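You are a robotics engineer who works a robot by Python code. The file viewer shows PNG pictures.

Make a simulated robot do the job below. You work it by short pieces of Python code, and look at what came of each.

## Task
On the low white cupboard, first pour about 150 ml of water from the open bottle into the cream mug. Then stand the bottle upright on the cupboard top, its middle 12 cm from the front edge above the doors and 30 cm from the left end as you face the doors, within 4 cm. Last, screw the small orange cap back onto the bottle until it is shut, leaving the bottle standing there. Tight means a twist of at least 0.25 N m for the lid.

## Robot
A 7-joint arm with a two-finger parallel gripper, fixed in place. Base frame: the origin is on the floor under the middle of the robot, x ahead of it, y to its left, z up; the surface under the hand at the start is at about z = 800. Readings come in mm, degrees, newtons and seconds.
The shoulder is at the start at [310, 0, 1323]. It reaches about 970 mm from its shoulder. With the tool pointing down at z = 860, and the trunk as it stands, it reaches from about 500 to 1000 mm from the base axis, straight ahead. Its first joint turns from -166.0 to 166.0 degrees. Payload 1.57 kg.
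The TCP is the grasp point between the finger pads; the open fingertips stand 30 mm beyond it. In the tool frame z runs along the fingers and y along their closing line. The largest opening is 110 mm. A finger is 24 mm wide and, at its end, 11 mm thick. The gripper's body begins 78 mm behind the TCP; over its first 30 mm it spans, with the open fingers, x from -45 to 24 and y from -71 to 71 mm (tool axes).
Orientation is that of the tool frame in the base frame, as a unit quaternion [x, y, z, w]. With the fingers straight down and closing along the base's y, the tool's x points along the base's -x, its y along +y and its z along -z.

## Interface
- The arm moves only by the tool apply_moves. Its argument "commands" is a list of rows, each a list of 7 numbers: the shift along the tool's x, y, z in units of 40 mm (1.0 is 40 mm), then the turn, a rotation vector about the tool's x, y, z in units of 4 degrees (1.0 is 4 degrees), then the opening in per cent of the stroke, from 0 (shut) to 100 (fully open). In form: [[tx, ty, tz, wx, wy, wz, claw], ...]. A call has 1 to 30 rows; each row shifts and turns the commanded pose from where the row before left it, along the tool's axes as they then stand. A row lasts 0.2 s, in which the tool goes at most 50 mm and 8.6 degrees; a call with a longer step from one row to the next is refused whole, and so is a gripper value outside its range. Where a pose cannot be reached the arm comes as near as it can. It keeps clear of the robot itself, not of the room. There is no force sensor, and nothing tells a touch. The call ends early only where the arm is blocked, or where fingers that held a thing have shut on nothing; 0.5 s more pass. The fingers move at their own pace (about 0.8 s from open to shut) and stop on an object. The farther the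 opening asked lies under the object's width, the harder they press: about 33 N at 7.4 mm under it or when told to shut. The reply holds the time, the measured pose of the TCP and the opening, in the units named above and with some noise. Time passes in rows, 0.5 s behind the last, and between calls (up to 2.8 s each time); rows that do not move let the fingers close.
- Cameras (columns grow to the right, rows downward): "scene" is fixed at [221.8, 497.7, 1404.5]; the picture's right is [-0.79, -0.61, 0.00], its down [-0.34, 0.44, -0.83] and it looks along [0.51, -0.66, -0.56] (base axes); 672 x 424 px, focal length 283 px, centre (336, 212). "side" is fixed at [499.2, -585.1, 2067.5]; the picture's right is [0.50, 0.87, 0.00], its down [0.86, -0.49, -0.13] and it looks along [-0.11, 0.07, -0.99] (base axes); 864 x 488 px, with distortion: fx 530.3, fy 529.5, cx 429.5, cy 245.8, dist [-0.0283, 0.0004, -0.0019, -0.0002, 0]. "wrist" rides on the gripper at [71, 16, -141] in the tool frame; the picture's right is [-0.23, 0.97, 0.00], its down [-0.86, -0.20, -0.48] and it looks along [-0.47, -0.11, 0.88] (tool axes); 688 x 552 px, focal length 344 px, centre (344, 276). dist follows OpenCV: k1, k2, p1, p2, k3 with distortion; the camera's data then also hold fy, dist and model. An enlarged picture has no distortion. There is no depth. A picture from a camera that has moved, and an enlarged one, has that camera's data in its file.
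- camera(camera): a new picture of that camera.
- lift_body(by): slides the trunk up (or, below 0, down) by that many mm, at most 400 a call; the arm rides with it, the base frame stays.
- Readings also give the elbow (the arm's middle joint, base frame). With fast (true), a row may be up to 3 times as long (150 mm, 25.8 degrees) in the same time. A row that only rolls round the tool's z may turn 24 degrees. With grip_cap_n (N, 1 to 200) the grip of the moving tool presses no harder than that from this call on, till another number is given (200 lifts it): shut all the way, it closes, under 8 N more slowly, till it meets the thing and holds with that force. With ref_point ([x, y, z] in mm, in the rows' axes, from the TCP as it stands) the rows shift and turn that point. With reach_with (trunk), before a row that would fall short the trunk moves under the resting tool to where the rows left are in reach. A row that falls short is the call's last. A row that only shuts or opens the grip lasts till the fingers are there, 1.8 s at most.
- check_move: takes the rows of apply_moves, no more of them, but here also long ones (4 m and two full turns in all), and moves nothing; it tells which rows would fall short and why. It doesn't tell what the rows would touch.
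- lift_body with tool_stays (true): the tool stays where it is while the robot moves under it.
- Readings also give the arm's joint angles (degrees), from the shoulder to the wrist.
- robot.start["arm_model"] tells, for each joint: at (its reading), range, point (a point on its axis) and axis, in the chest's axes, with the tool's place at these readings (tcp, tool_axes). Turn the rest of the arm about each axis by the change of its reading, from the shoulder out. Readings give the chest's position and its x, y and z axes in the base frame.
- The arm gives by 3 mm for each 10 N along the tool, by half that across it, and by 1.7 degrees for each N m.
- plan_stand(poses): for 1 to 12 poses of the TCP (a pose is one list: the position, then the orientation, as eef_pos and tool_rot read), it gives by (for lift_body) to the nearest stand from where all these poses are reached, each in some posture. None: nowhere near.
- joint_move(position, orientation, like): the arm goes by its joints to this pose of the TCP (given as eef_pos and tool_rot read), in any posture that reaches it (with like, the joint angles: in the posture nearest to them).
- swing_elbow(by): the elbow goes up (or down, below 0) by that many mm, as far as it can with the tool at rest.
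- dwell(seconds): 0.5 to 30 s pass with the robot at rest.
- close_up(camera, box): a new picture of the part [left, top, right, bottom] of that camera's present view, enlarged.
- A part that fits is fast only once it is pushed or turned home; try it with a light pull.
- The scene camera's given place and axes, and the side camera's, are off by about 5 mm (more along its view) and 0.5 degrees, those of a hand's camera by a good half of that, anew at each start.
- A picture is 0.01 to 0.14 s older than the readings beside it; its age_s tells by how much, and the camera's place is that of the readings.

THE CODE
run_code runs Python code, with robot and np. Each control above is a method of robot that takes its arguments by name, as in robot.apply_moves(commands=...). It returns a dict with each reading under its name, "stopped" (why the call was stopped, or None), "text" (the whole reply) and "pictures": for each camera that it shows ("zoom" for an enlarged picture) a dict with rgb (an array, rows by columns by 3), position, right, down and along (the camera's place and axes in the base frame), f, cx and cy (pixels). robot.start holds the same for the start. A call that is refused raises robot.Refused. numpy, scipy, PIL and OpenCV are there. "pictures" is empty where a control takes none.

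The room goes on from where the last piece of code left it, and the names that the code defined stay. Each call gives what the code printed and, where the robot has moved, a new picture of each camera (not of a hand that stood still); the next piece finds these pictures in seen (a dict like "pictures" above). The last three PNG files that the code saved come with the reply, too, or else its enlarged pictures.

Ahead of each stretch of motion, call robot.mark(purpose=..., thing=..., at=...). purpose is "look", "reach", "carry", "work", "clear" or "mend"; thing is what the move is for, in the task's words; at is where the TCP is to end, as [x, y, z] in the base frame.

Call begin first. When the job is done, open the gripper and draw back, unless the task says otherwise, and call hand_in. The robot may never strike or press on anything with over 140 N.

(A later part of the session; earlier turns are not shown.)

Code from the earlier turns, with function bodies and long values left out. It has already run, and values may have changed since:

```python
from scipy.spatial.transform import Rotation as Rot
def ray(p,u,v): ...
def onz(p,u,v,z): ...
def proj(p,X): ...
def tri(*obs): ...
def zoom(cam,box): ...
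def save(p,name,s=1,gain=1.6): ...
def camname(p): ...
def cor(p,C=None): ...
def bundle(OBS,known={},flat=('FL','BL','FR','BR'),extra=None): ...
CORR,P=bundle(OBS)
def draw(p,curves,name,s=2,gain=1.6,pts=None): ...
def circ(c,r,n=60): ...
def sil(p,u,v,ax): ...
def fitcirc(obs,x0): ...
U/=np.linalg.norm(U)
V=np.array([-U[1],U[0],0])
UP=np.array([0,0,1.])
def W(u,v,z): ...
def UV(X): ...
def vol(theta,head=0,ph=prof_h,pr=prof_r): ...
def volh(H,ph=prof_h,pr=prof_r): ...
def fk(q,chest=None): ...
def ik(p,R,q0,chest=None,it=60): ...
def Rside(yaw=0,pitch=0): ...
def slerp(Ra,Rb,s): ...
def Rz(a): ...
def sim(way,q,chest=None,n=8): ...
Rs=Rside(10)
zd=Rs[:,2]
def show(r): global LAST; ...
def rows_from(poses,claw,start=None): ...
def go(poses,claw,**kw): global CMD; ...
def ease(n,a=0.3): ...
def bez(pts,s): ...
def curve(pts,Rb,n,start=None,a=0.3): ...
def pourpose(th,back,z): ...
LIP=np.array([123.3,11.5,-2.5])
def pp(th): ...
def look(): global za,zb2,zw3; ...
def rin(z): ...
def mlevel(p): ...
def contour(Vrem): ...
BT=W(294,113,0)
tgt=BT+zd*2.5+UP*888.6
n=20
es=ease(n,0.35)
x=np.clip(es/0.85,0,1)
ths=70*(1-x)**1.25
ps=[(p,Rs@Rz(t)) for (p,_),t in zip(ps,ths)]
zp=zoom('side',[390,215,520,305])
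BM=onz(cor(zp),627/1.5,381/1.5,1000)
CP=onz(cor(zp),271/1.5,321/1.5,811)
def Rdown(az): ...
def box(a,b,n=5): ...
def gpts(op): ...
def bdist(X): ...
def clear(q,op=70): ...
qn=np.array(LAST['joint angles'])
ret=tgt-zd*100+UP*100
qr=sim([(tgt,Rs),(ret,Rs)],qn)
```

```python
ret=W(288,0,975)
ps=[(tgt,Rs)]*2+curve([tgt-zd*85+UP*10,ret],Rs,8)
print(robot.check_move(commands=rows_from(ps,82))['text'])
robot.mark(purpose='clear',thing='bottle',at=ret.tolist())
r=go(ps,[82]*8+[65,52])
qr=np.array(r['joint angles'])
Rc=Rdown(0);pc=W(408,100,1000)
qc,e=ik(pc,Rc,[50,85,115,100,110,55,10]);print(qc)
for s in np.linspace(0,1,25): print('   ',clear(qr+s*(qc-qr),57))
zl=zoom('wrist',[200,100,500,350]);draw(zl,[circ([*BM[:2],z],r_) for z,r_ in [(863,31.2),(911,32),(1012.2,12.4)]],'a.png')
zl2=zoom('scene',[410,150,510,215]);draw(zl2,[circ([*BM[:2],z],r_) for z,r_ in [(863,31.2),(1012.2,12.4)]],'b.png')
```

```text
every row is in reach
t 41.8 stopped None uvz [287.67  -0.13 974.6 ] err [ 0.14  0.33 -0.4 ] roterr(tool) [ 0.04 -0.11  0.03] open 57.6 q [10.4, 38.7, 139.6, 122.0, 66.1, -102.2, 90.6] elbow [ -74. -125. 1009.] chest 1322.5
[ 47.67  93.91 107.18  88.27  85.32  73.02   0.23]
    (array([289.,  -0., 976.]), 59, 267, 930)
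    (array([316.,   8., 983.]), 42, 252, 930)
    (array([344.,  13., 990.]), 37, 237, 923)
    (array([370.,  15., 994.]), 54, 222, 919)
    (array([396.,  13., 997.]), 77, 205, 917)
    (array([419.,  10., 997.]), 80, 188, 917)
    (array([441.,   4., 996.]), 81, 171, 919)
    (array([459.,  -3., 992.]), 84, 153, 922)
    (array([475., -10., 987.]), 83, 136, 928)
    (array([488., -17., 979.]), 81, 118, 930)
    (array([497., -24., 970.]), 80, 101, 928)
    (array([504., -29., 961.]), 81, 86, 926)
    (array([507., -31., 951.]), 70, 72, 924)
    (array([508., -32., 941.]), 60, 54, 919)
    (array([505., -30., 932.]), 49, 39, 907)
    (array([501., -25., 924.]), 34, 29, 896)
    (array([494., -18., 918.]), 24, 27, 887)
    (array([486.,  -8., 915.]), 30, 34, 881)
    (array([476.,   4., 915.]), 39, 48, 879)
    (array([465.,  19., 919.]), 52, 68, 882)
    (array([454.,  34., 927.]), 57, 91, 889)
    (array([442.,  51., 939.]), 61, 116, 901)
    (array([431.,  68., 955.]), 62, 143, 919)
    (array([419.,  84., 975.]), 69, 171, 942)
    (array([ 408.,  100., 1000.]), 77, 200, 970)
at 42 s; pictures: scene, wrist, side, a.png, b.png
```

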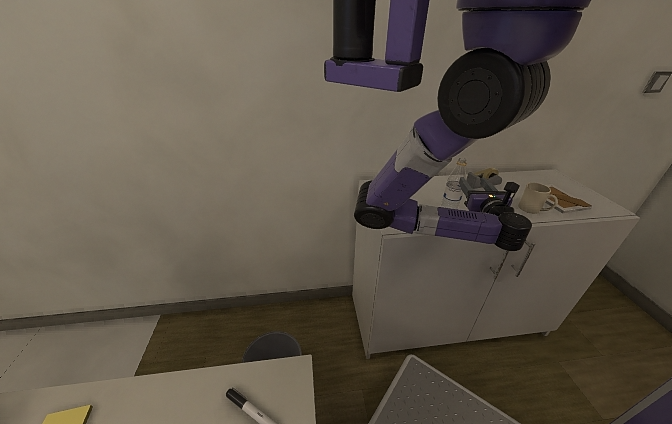

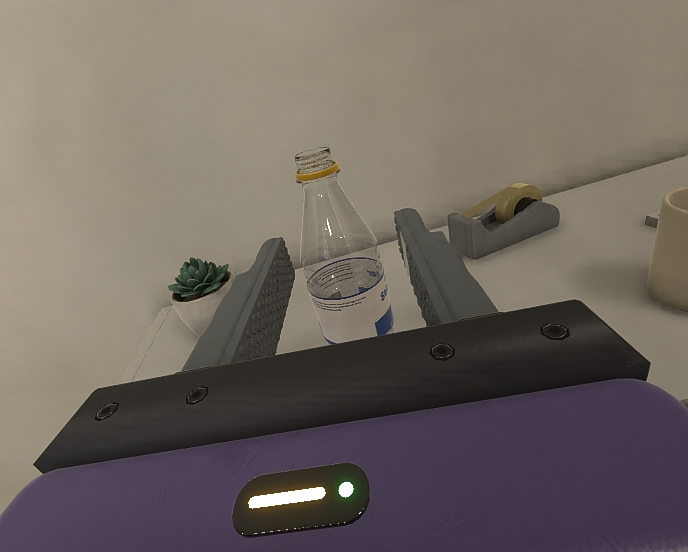

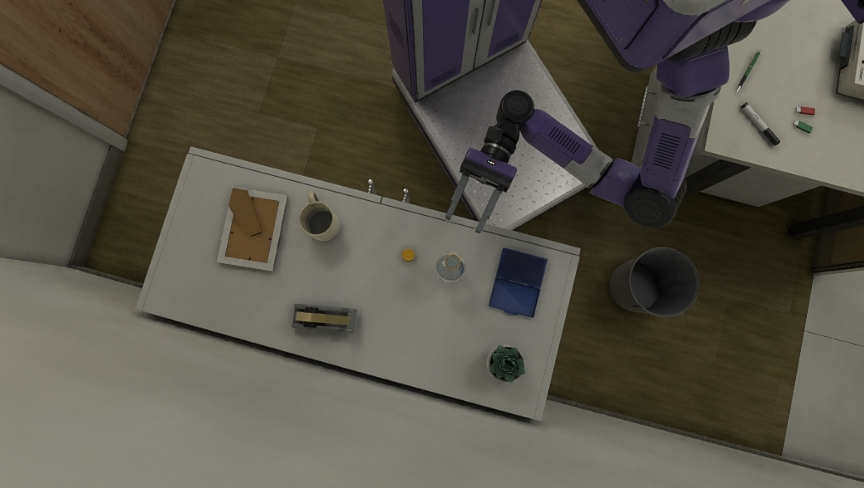

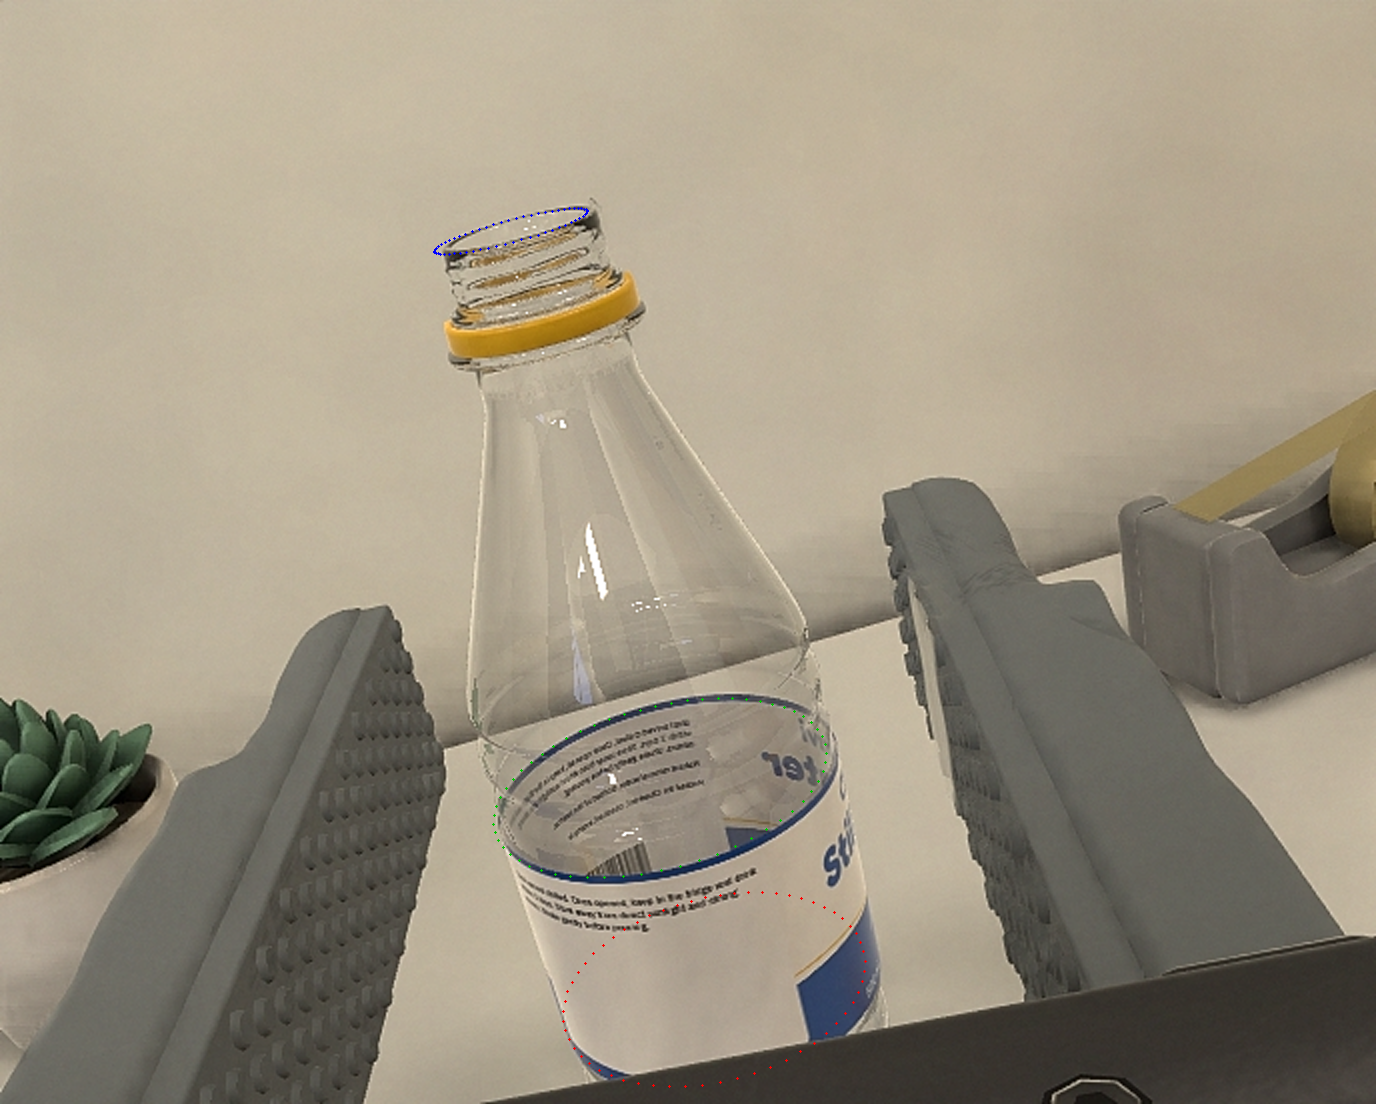

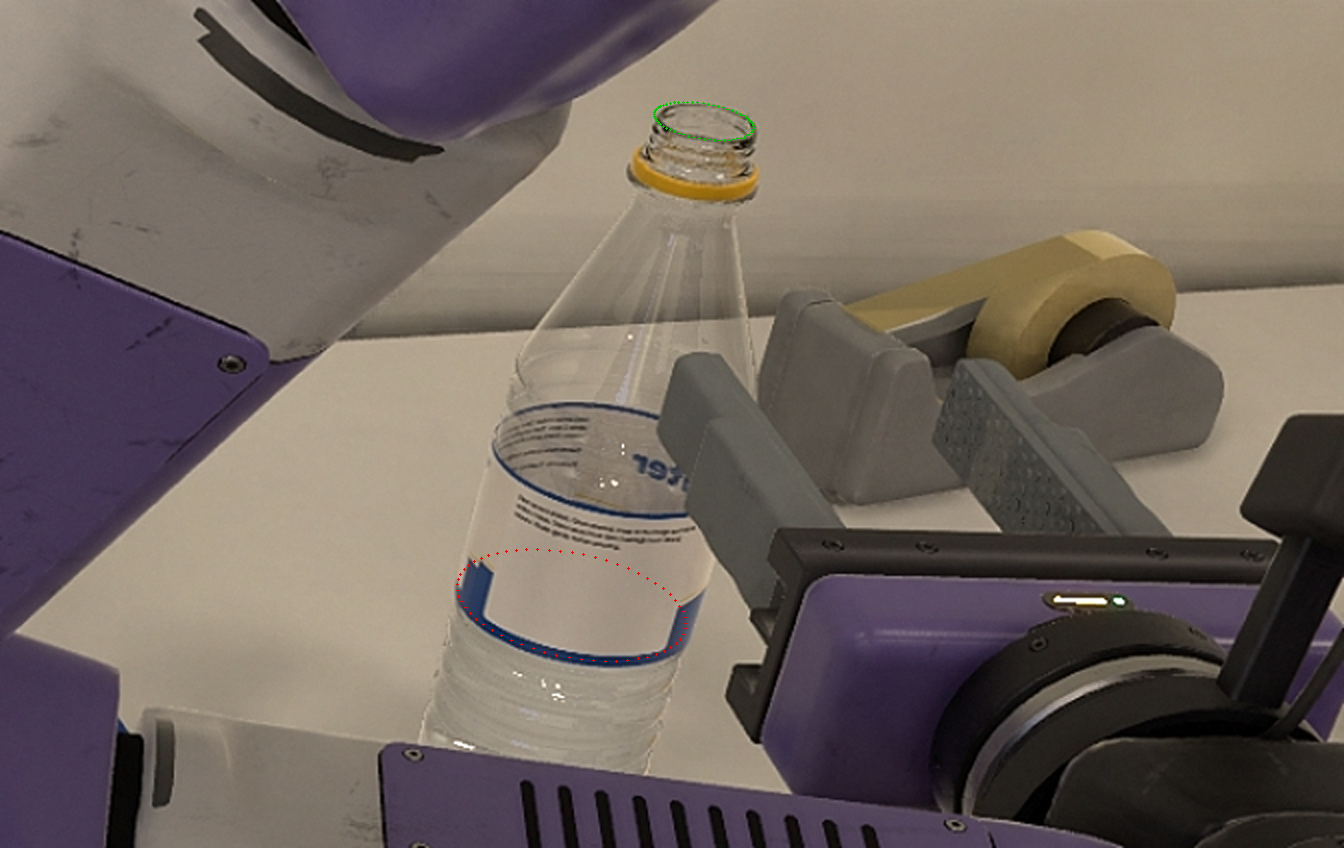

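```python
zs_b=zoom('side',[405,240,501,294]);save(zs_b,'a.png',1.5)
for pcuv in [(420,90,1030),(420,90,1050),(430,70,1030),(440,80,1040)]:
  for like in ([50,85,115,100,110,55,10],[50,100,125,100,85,55,10]):
    pc=W(*pcuv);qc,e=ik(pc,Rc,like)
    cl=[clear(qr+s*(qc-qr),57) for s in np.linspace(0,1,25)]
    print(pcuv,qc.round(0),'first',min(c[1] for c in cl[:6]),'later',min(c[1] for c in cl[6:]),'forearm',min(c[2] for c in cl),'minz',min(c[0][2] for c in cl),'maxu',max(c[0][0] for c in cl),min(c[3] for c in cl))
```

```text
(420, 90, 1030) [ 49.  96. 105.  89.  83.  75.  -1.] first 37 later 31 forearm 33 minz 933.0 maxu 512.0 898
(420, 90, 1030) [ 53. 106. 118.  89.  71.  64.   2.] first 35 later 23 forearm 24 minz 913.0 maxu 490.0 879
(420, 90, 1050) [ 48.  98. 104.  89.  82.  76.  -1.] first 36 later 32 forearm 35 minz 945.0 maxu 512.0 910
(420, 90, 1050) [ 52. 108. 117.  89.  70.  65.   2.] first 34 later 20 forearm 25 minz 923.0 maxu 490.0 891
(430, 70, 1030) [ 50.  96. 105.  91.  84.  75.  -4.] first 39 later 43 forearm 44 minz 938.0 maxu 517.0 901
(430, 70, 1030) [ 54. 106. 118.  91.  72.  63.  -2.] first 36 later 34 forearm 34 minz 918.0 maxu 495.0 883
(440, 80, 1040) [ 51.  97. 104.  87.  83.  76.  -2.] first 37 later 34 forearm 36 minz 936.0 maxu 520.0 901
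(440, 80, 1040) [ 55. 106. 117.  87.  71.  65.   1.] first 36 later 27 forearm 25 minz 914.0 maxu 498.0 881
at 42 s; pictures: a.png
```

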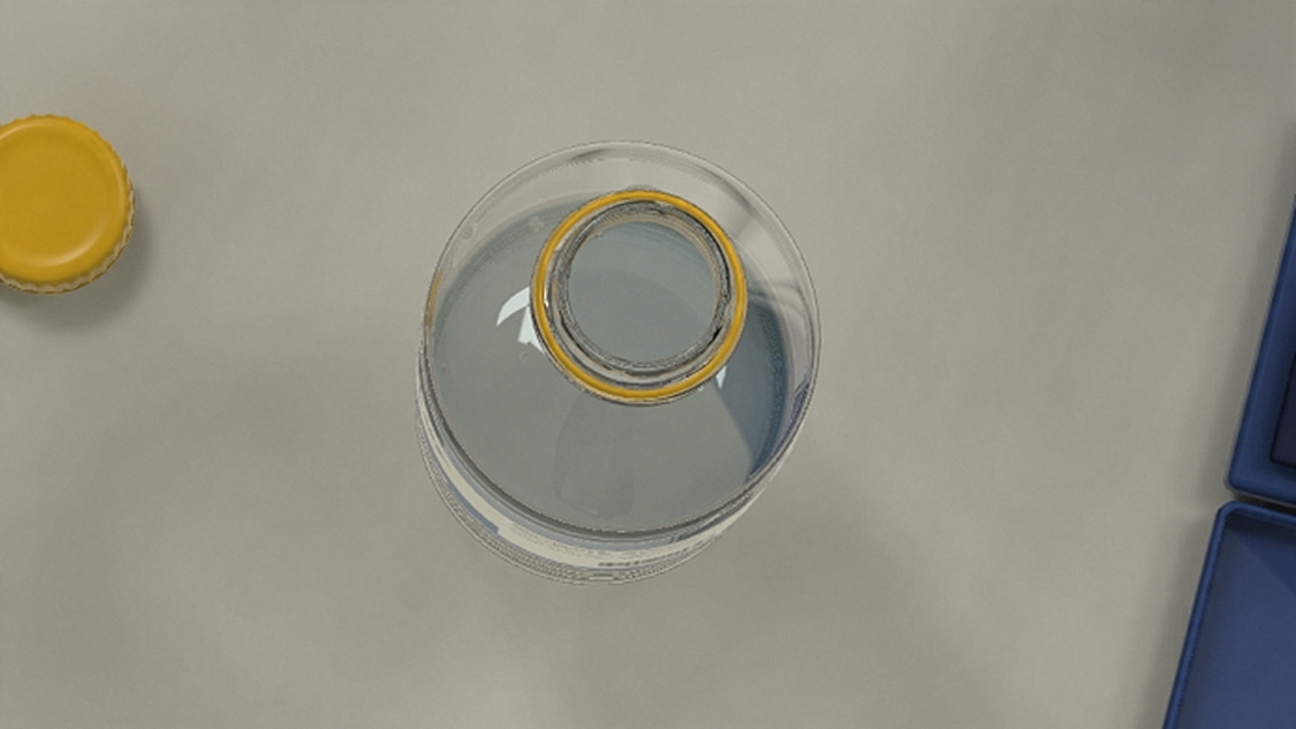

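```python
pc=W(415,20,1005);qc,e=ik(pc,Rc,[50,85,108,100,105,60,0])
cl=[clear(qr+s*(qc-qr),57) for s in np.linspace(0,1,40)]
a,b,c_,mz=min(c[1] for c in cl[:9]),min(c[1] for c in cl[9:]),min(c[2] for c in cl),min(c[0][2] for c in cl)
print(qc.round(0),e,a,b,c_,mz,max(c[0][0] for c in cl))
if a>35 and b>60 and c_>60 and mz>930:
    robot.mark(purpose='reach',thing='small orange cap',at=[CP[0],CP[1],831])
    r=robot.joint_move(position=pc.tolist(),orientation=Rot.from_matrix(Rc).as_quat().tolist(),like=qc.tolist())
    CMD=[pc.copy(),Rc.copy()];show(r)
    zcap=zoom('wrist',[140,220,380,412]);draw(zcap,[circ([*CP[:2],811],15,30),circ([*CP[:2],798.5],15.3,30)],'a.png')
```

```text
[ 48.  92. 104. 101.  90.  76. -14.] 5.636094766648964e-06 42 78 76 944.0 517.0
t 47.2 stopped None uvz [ 414.36   20.59 1004.7 ] err [ 0.87  0.04 -0.3 ] roterr(tool) [ 0.04 -0.11  0.35] open 57.6 q [48.1, 92.4, 103.7, 101.0, 90.3, 76.1, -13.6] elbow [  90.   63. 1331.] chest 1323.4
at 47 s; pictures: scene, wrist, side, a.png
```

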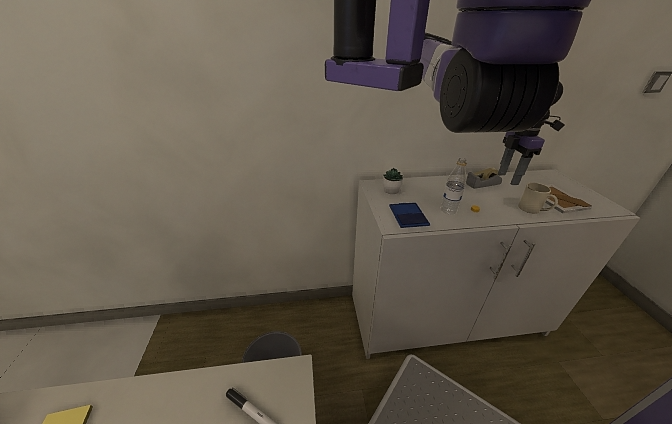

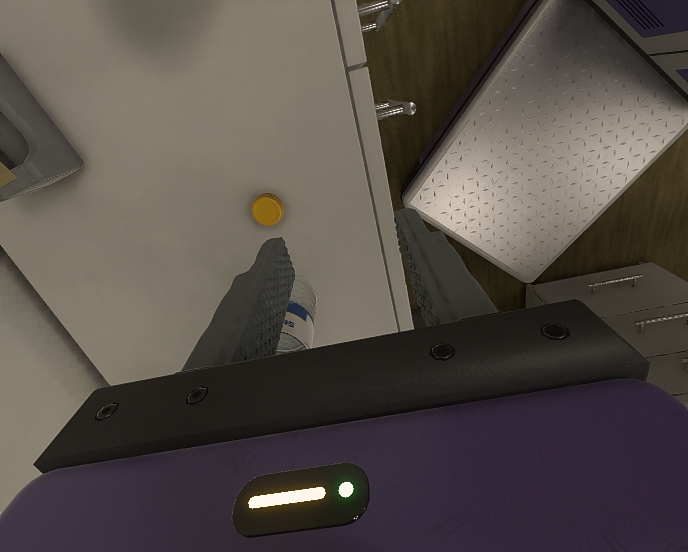

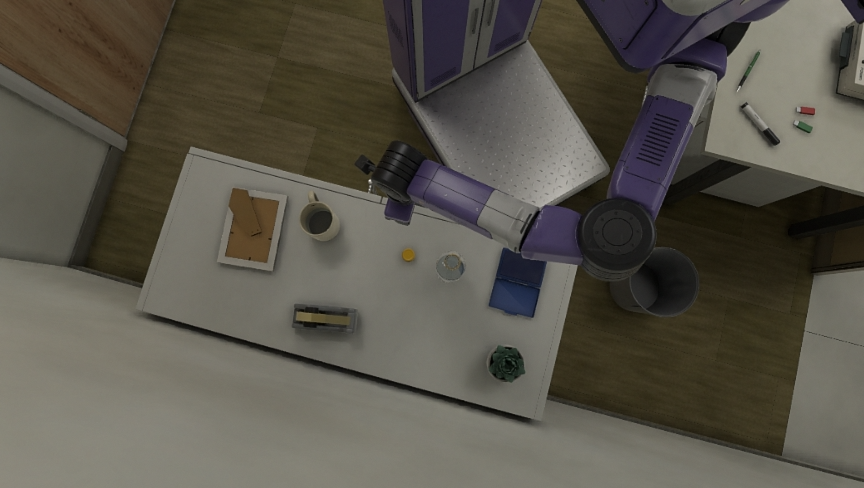

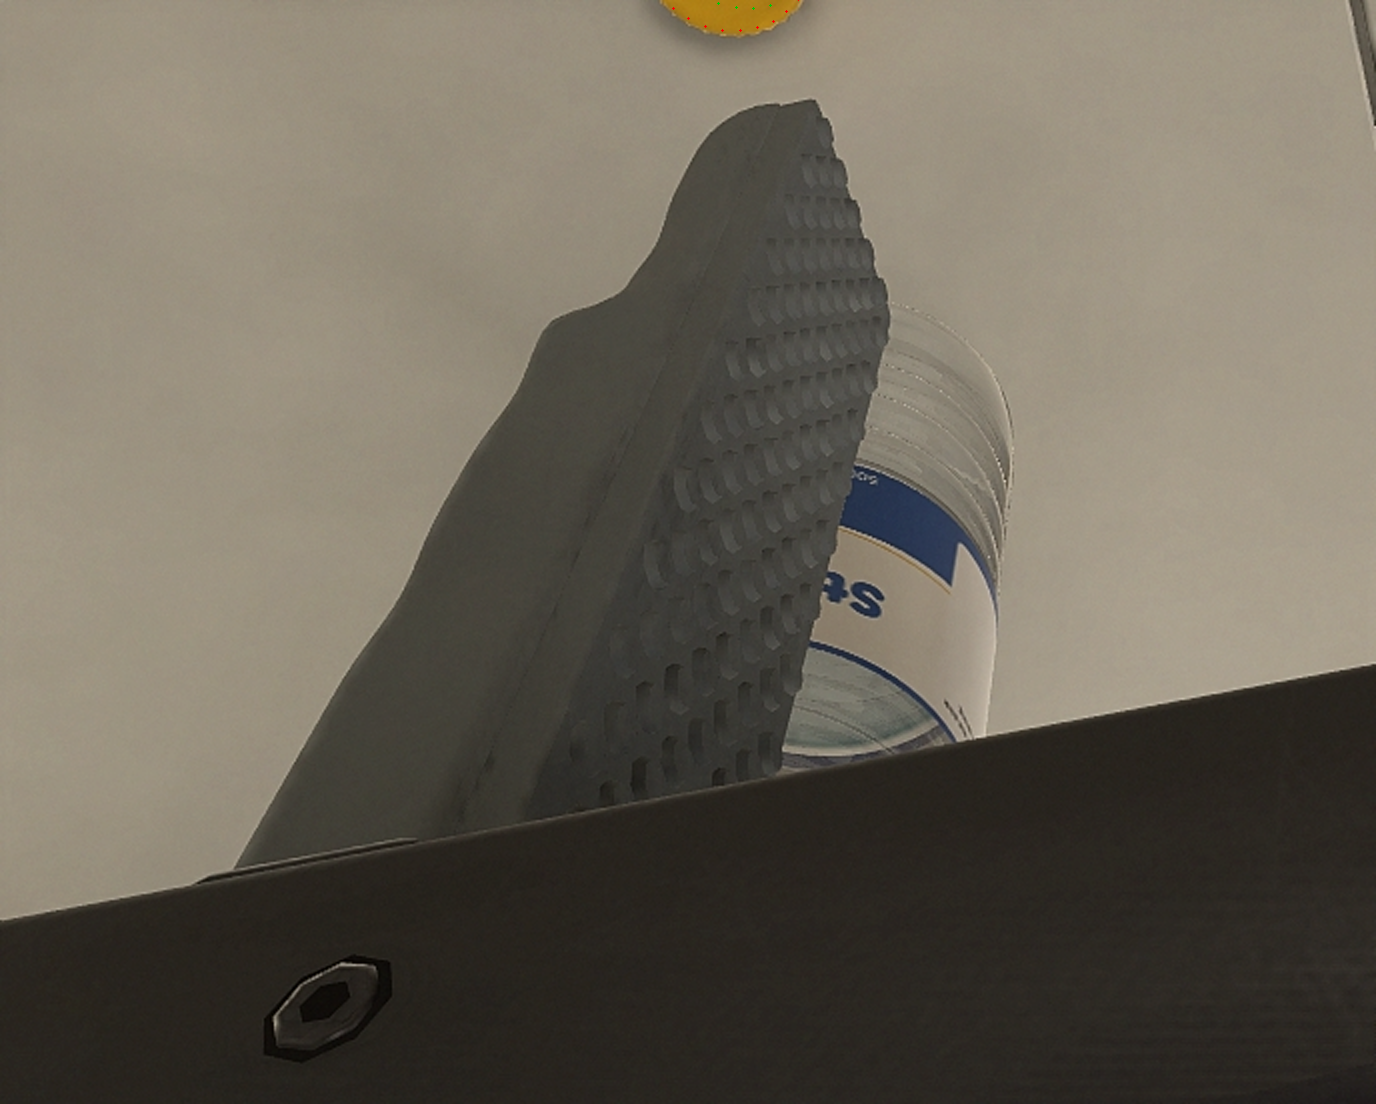

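```python
zcap=zoom('wrist',[210,165,325,257])
zgap=zoom('wrist',[320,30,435,122]);
cg=np.array([CP[0],CP[1],831.])
robot.mark(purpose='reach',thing='small orange cap',at=cg.tolist())
ps=curve([cg+UP*90,cg+UP*16],Rc,9)
r=go(ps,46)
zcap2=zoom('wrist',[270,180,420,300]);draw(zcap2,[circ([*CP[:2],811],15,30),circ([*CP[:2],798.5],15.3,30)],'a.png')
zcs=zoom('scene',[440,175,520,225]);Tm=np.array(r['eef_pos']);Rm=Rot.from_quat(r['tool_rot']).as_matrix();o=r['opening']/2
draw(zcs,[circ([*CP[:2],811],15,30),circ([*CP[:2],798.5],15.3,30),[Tm+Rm@[x,y,30] for x in (-12,12) for y in (-o-11,-o,o,o+11)]],'b.png')
draw(zcap,[circ([*CP[:2],811],15,30),circ([*CP[:2],798.5],15.3,30)],'c.png',1.5)
```

```text
t 49.4 stopped None uvz [399.13 102.79 847.6 ] err [-0.83  0.26  0.6 ] roterr(tool) [-0.17 -0.19 -0.26] open 50.7 q [49.6, 78.6, 112.5, 78.5, 97.5, 66.1, 2.7] elbow [  94.   48. 1235.] chest 1323.4
at 49 s; pictures: scene, wrist, side, a.png, b.png, c.png
```

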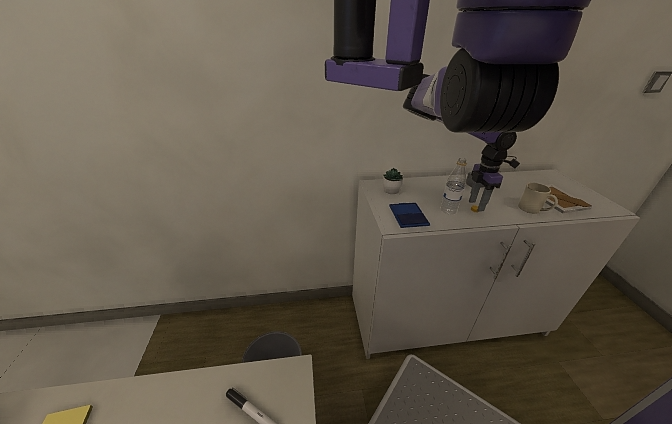

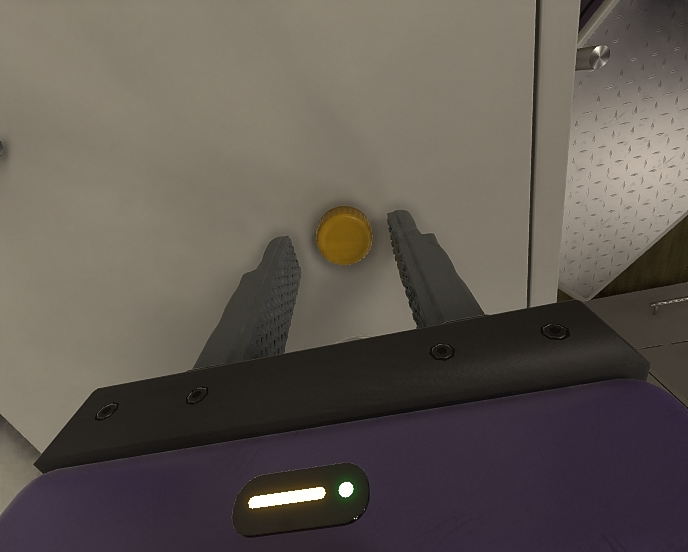

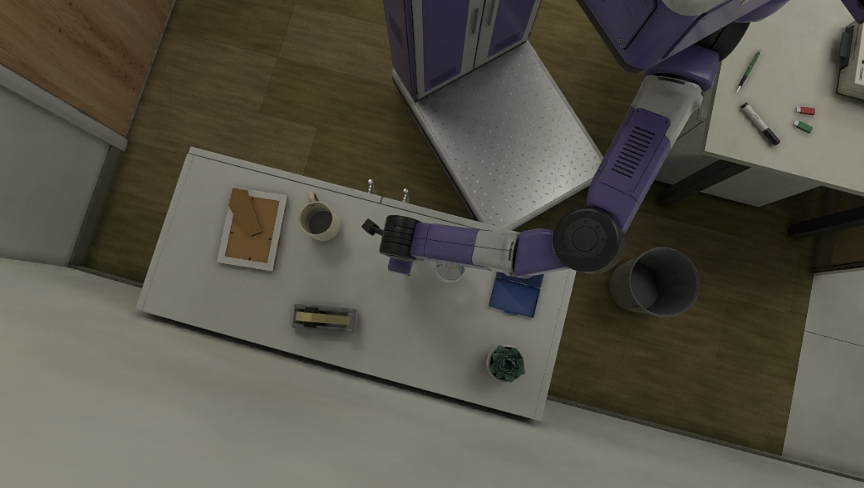

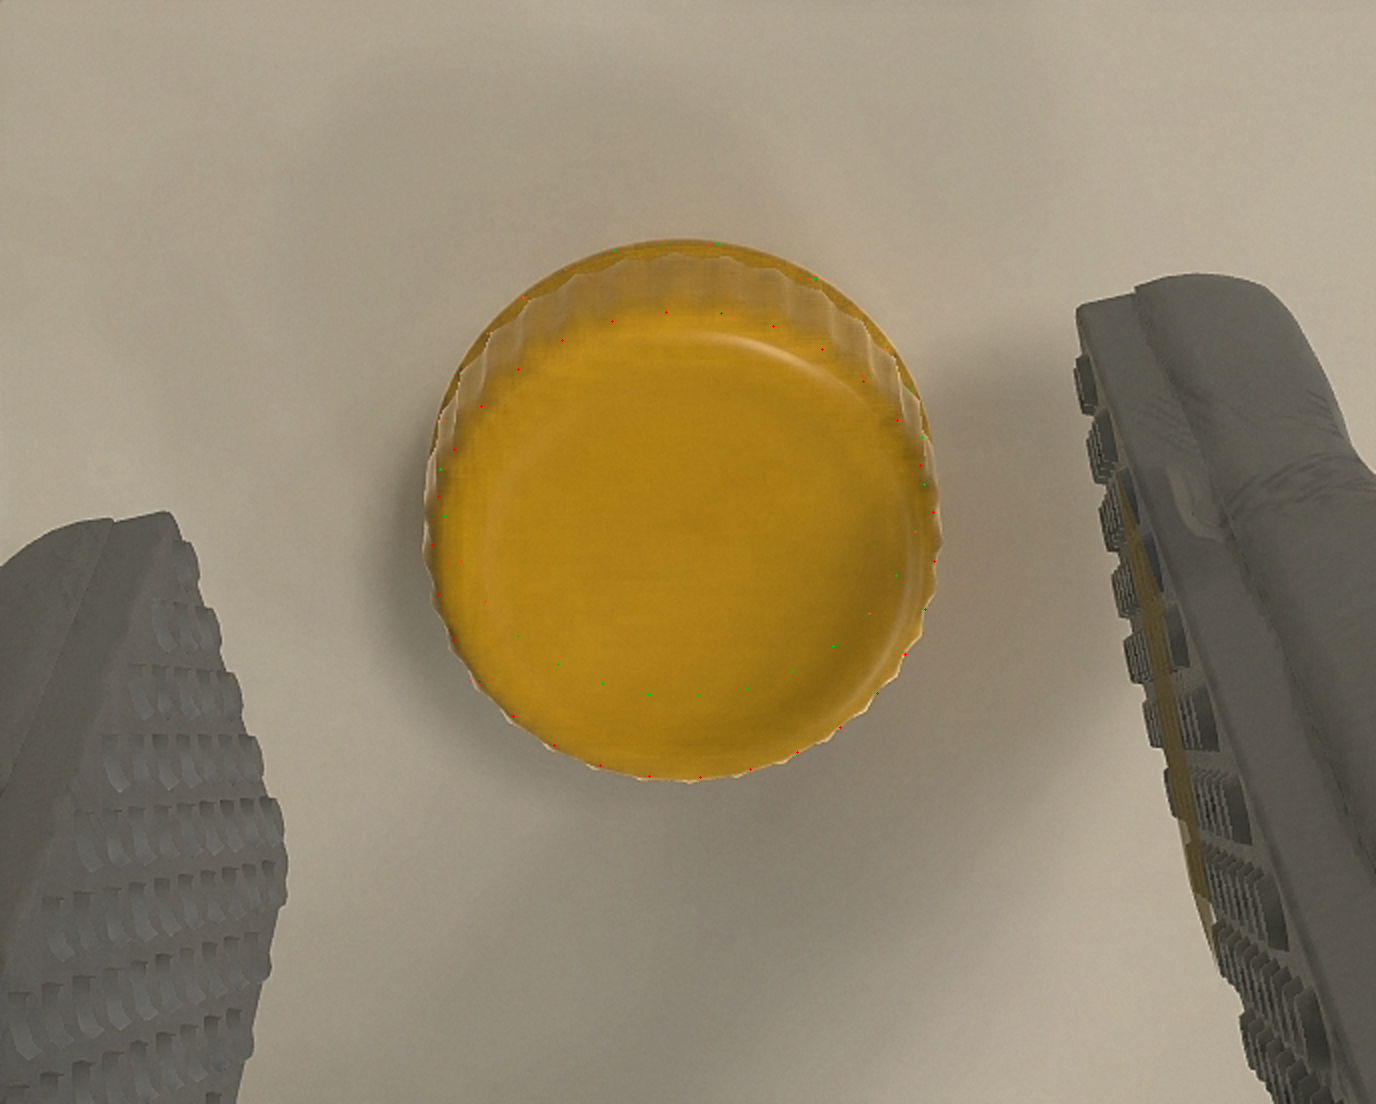

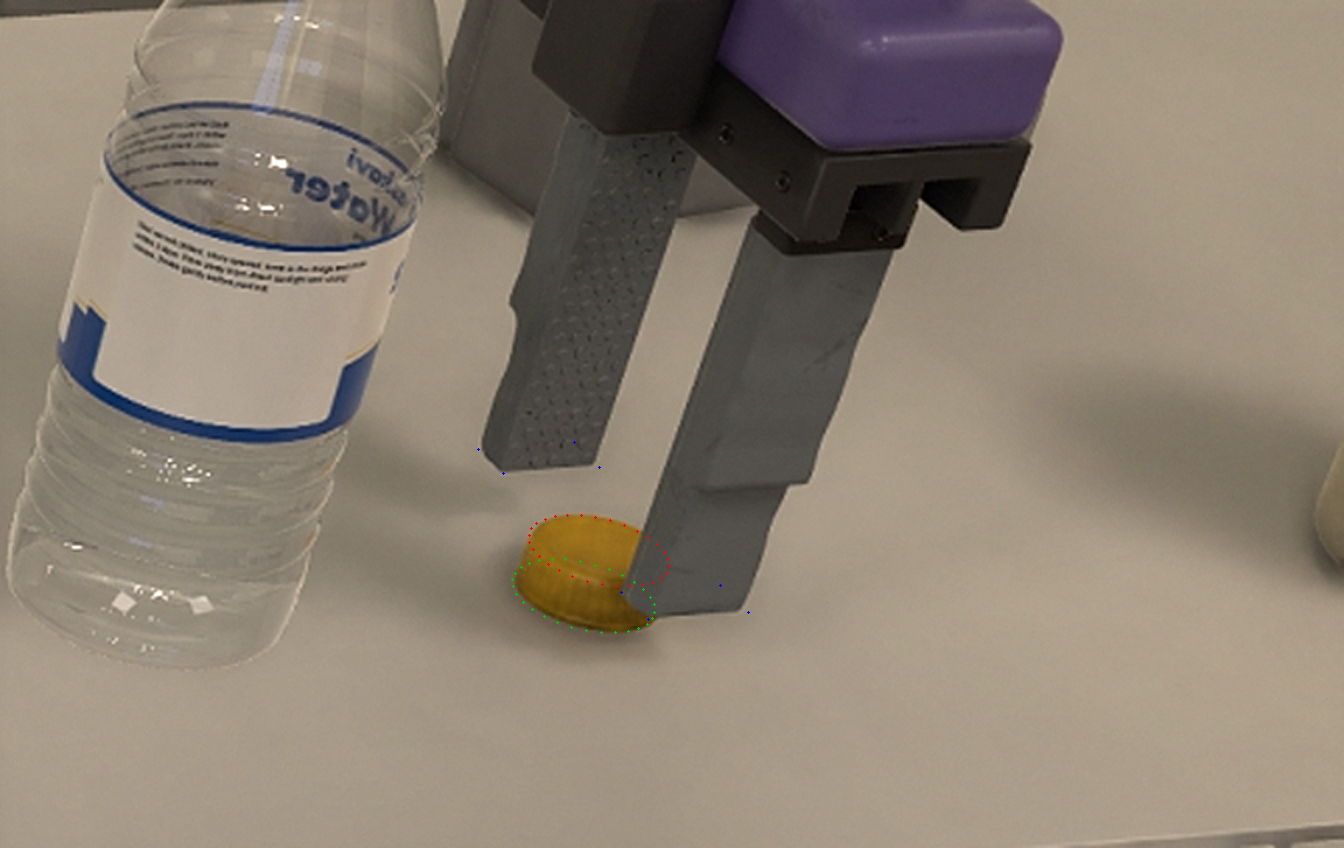

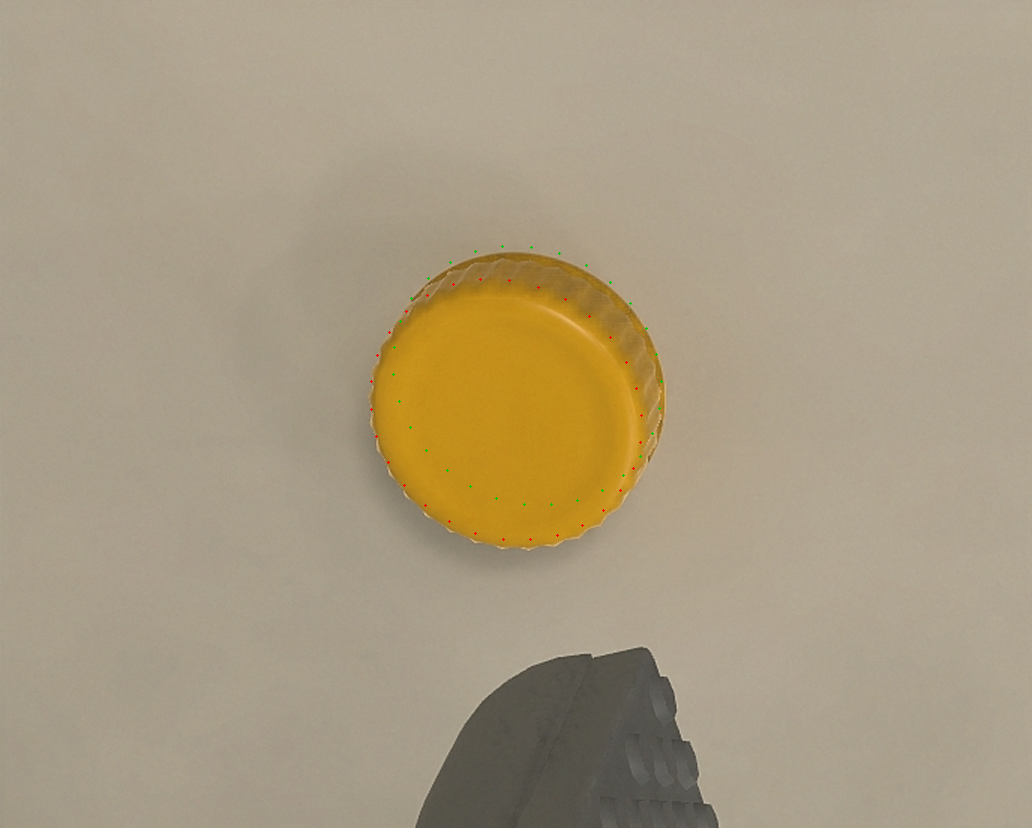

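```python
cg=np.array([CP[0],CP[1],830.2])
robot.mark(purpose='reach',thing='small orange cap',at=cg.tolist())
ps=curve([cg],Rc,3)
r=go(ps+[ps[-1]]*2,[46,42,40,40,0],grip_cap_n=200)
def avgpose(n=8):
    ps=[];Ms=[]
    for _ in range(n):
        p=robot.camera(camera='wrist')['pictures']['wrist'];ps.append(p['position']);Ms.append(np.stack([p['right'],p['down'],p['along']],1))
    return np.array(ps),np.array(Ms)
print(avgpose(4)[0])
zcap3=zoom('wrist',[270,190,420,310]);draw(zcap3,[circ([*CP[:2],811],15,30),circ([*CP[:2],798.8],15.3,30)],'a.png')
zcs=zoom('scene',[440,175,520,225]);Tm=np.array(r['eef_pos']);Rm=Rot.from_quat(r['tool_rot']).as_matrix();o=r['opening']/2
draw(zcs,[circ([*CP[:2],811],15,30),circ([*CP[:2],798.8],15.3,30),[Tm+Rm@[x,y,30] for x in (-12,12) for y in (-o-11,-o,o,o+11)]],'b.png');RCAP=r
```

```text
t 51.0 stopped None uvz [398.99 104.34 829.9 ] err [ 0.37 -0.74 -0.3 ] roterr(tool) [-0.02 -0.26 -0.31] open 30.6 q [50.4, 77.0, 113.2, 76.2, 98.1, 65.0, 3.5] elbow [ 100.   44. 1222.] chest 1323.4
[[ 286.1 -600.3  971. ]
 [ 286.1 -600.3  971. ]
 [ 286.1 -600.3  971. ]
 [ 286.1 -600.3  971. ]]
at 51 s; pictures: scene, wrist, side, a.png, b.png
```

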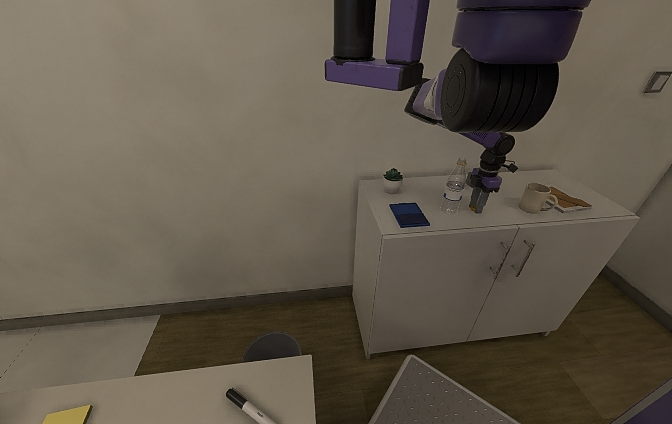

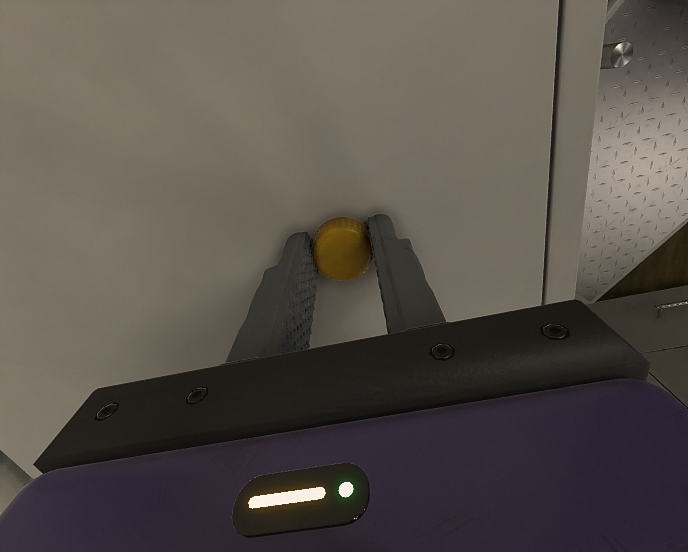

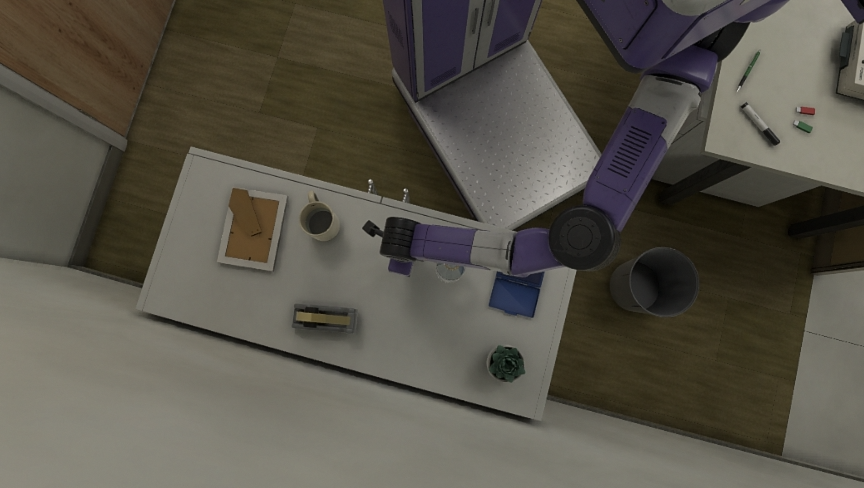

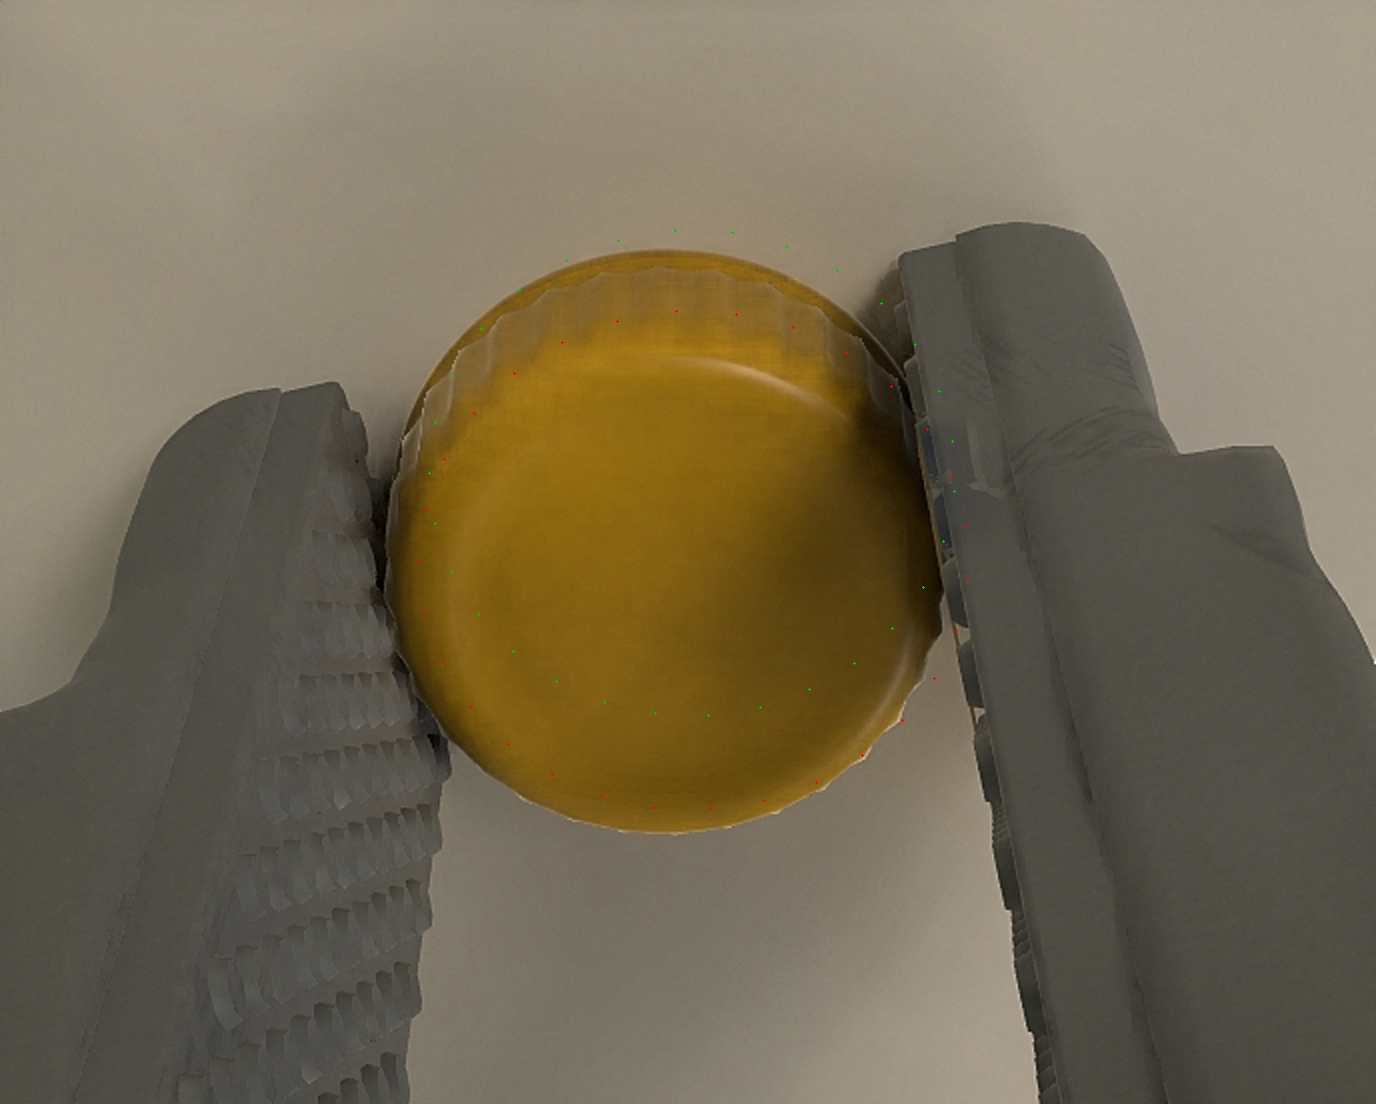

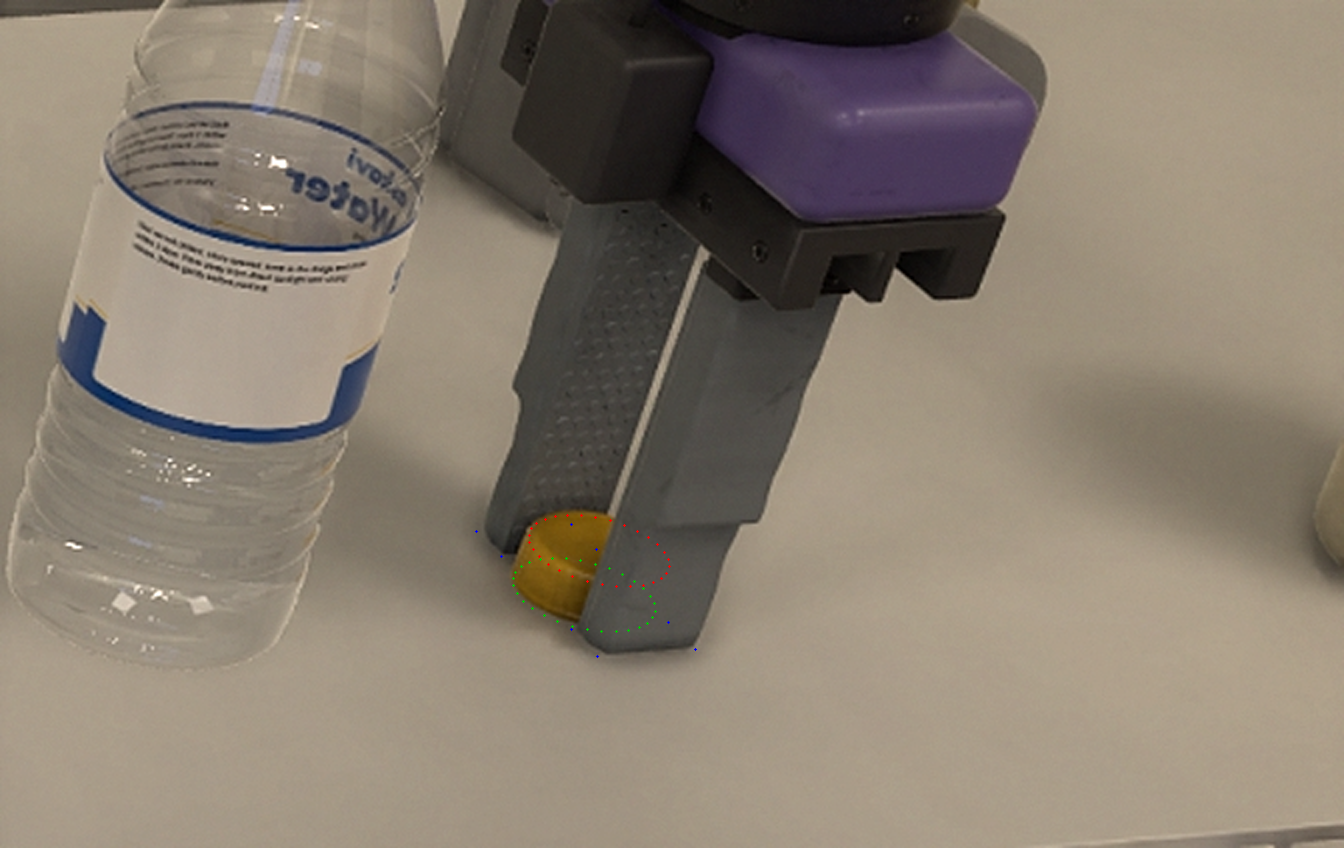

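```python
BM1=onz(cor(zs_b),640.5/1.5,296/1.5,1000)
Mt,e=tri((cor(zs_b),643/1.5,287/1.5),(cor(zl),519/2,230/2),(cor(zl2),706/2,123/2));print(UV(BM1),UV(Mt),e)
BM=(BM1+Mt)/2
hov=BM*[1,1,0]+UP*1066
n=27
ps=curve([cg+UP*170,cg+UP*290,hov+UP*45+U*15,hov],Rc,n,a=0.25)
w=np.r_[0,0,0,np.minimum(1,np.minimum(np.arange(1,25),np.arange(24,0,-1))/3.5)];azs=167*np.cumsum(w)/w.sum()
ps=[(p,Rdown(a)) for (p,_),a in zip(ps,azs)]
G=np.vstack([gpts(31),box([-15,-15,19],[15,15,31])])
print([round(bdist(p+G@R.T)) for p,R in ps],np.diff(azs).max())
ck=robot.check_move(commands=rows_from(ps,0))['text'];print(ck)
if 'every row' in ck and min(bdist(p+G@R.T) for p,R in ps)>18:
    robot.mark(purpose='carry',thing='small orange cap to the bottle',at=hov.tolist())
    r=go(ps,0)
    zh=zoom('wrist',[270,180,420,300]);draw(zh,[circ([*BM[:2],1012.2],12.4,40),circ([*BM[:2],1001.5],15.4,40),circ([*BM[:2],996],16.5,40)],'a.png')
    zhs=zoom('scene',[430,130,500,175]);Tm=np.array(r['eef_pos']);Rm=Rot.from_quat(r['tool_rot']).as_matrix()
    draw(zhs,[circ([*BM[:2],1012.2],12.4,30),circ(hov-UP*31,15.3,30)],'b.png')
```

```text
[ 295.11  113.77 1000.  ] [ 295.78  113.6  1011.85] [np.float64(0.5), np.float64(0.6), np.float64(0.2)]
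[25, 25, 25, 25, 25, 27, 32, 37, 36, 28, 30, 34, 37, 41, 43, 38, 33, 35, 42, 48, 49, 46, 39, 33, 28, 24, 23] 7.793333333333351
every row is in reach
t 56.7 stopped None uvz [ 295.7   114.83 1065.3 ] err [ 0.63 -0.99 -0.7 ] roterr(tool) [0.27 0.32 0.44] open 30.6 q [29.8, 99.0, 100.3, 103.2, 83.2, 78.2, -163.3] elbow [ -32.   56. 1373.] chest 1322.1
at 57 s; pictures: scene, wrist, side, a.png, b.png
```

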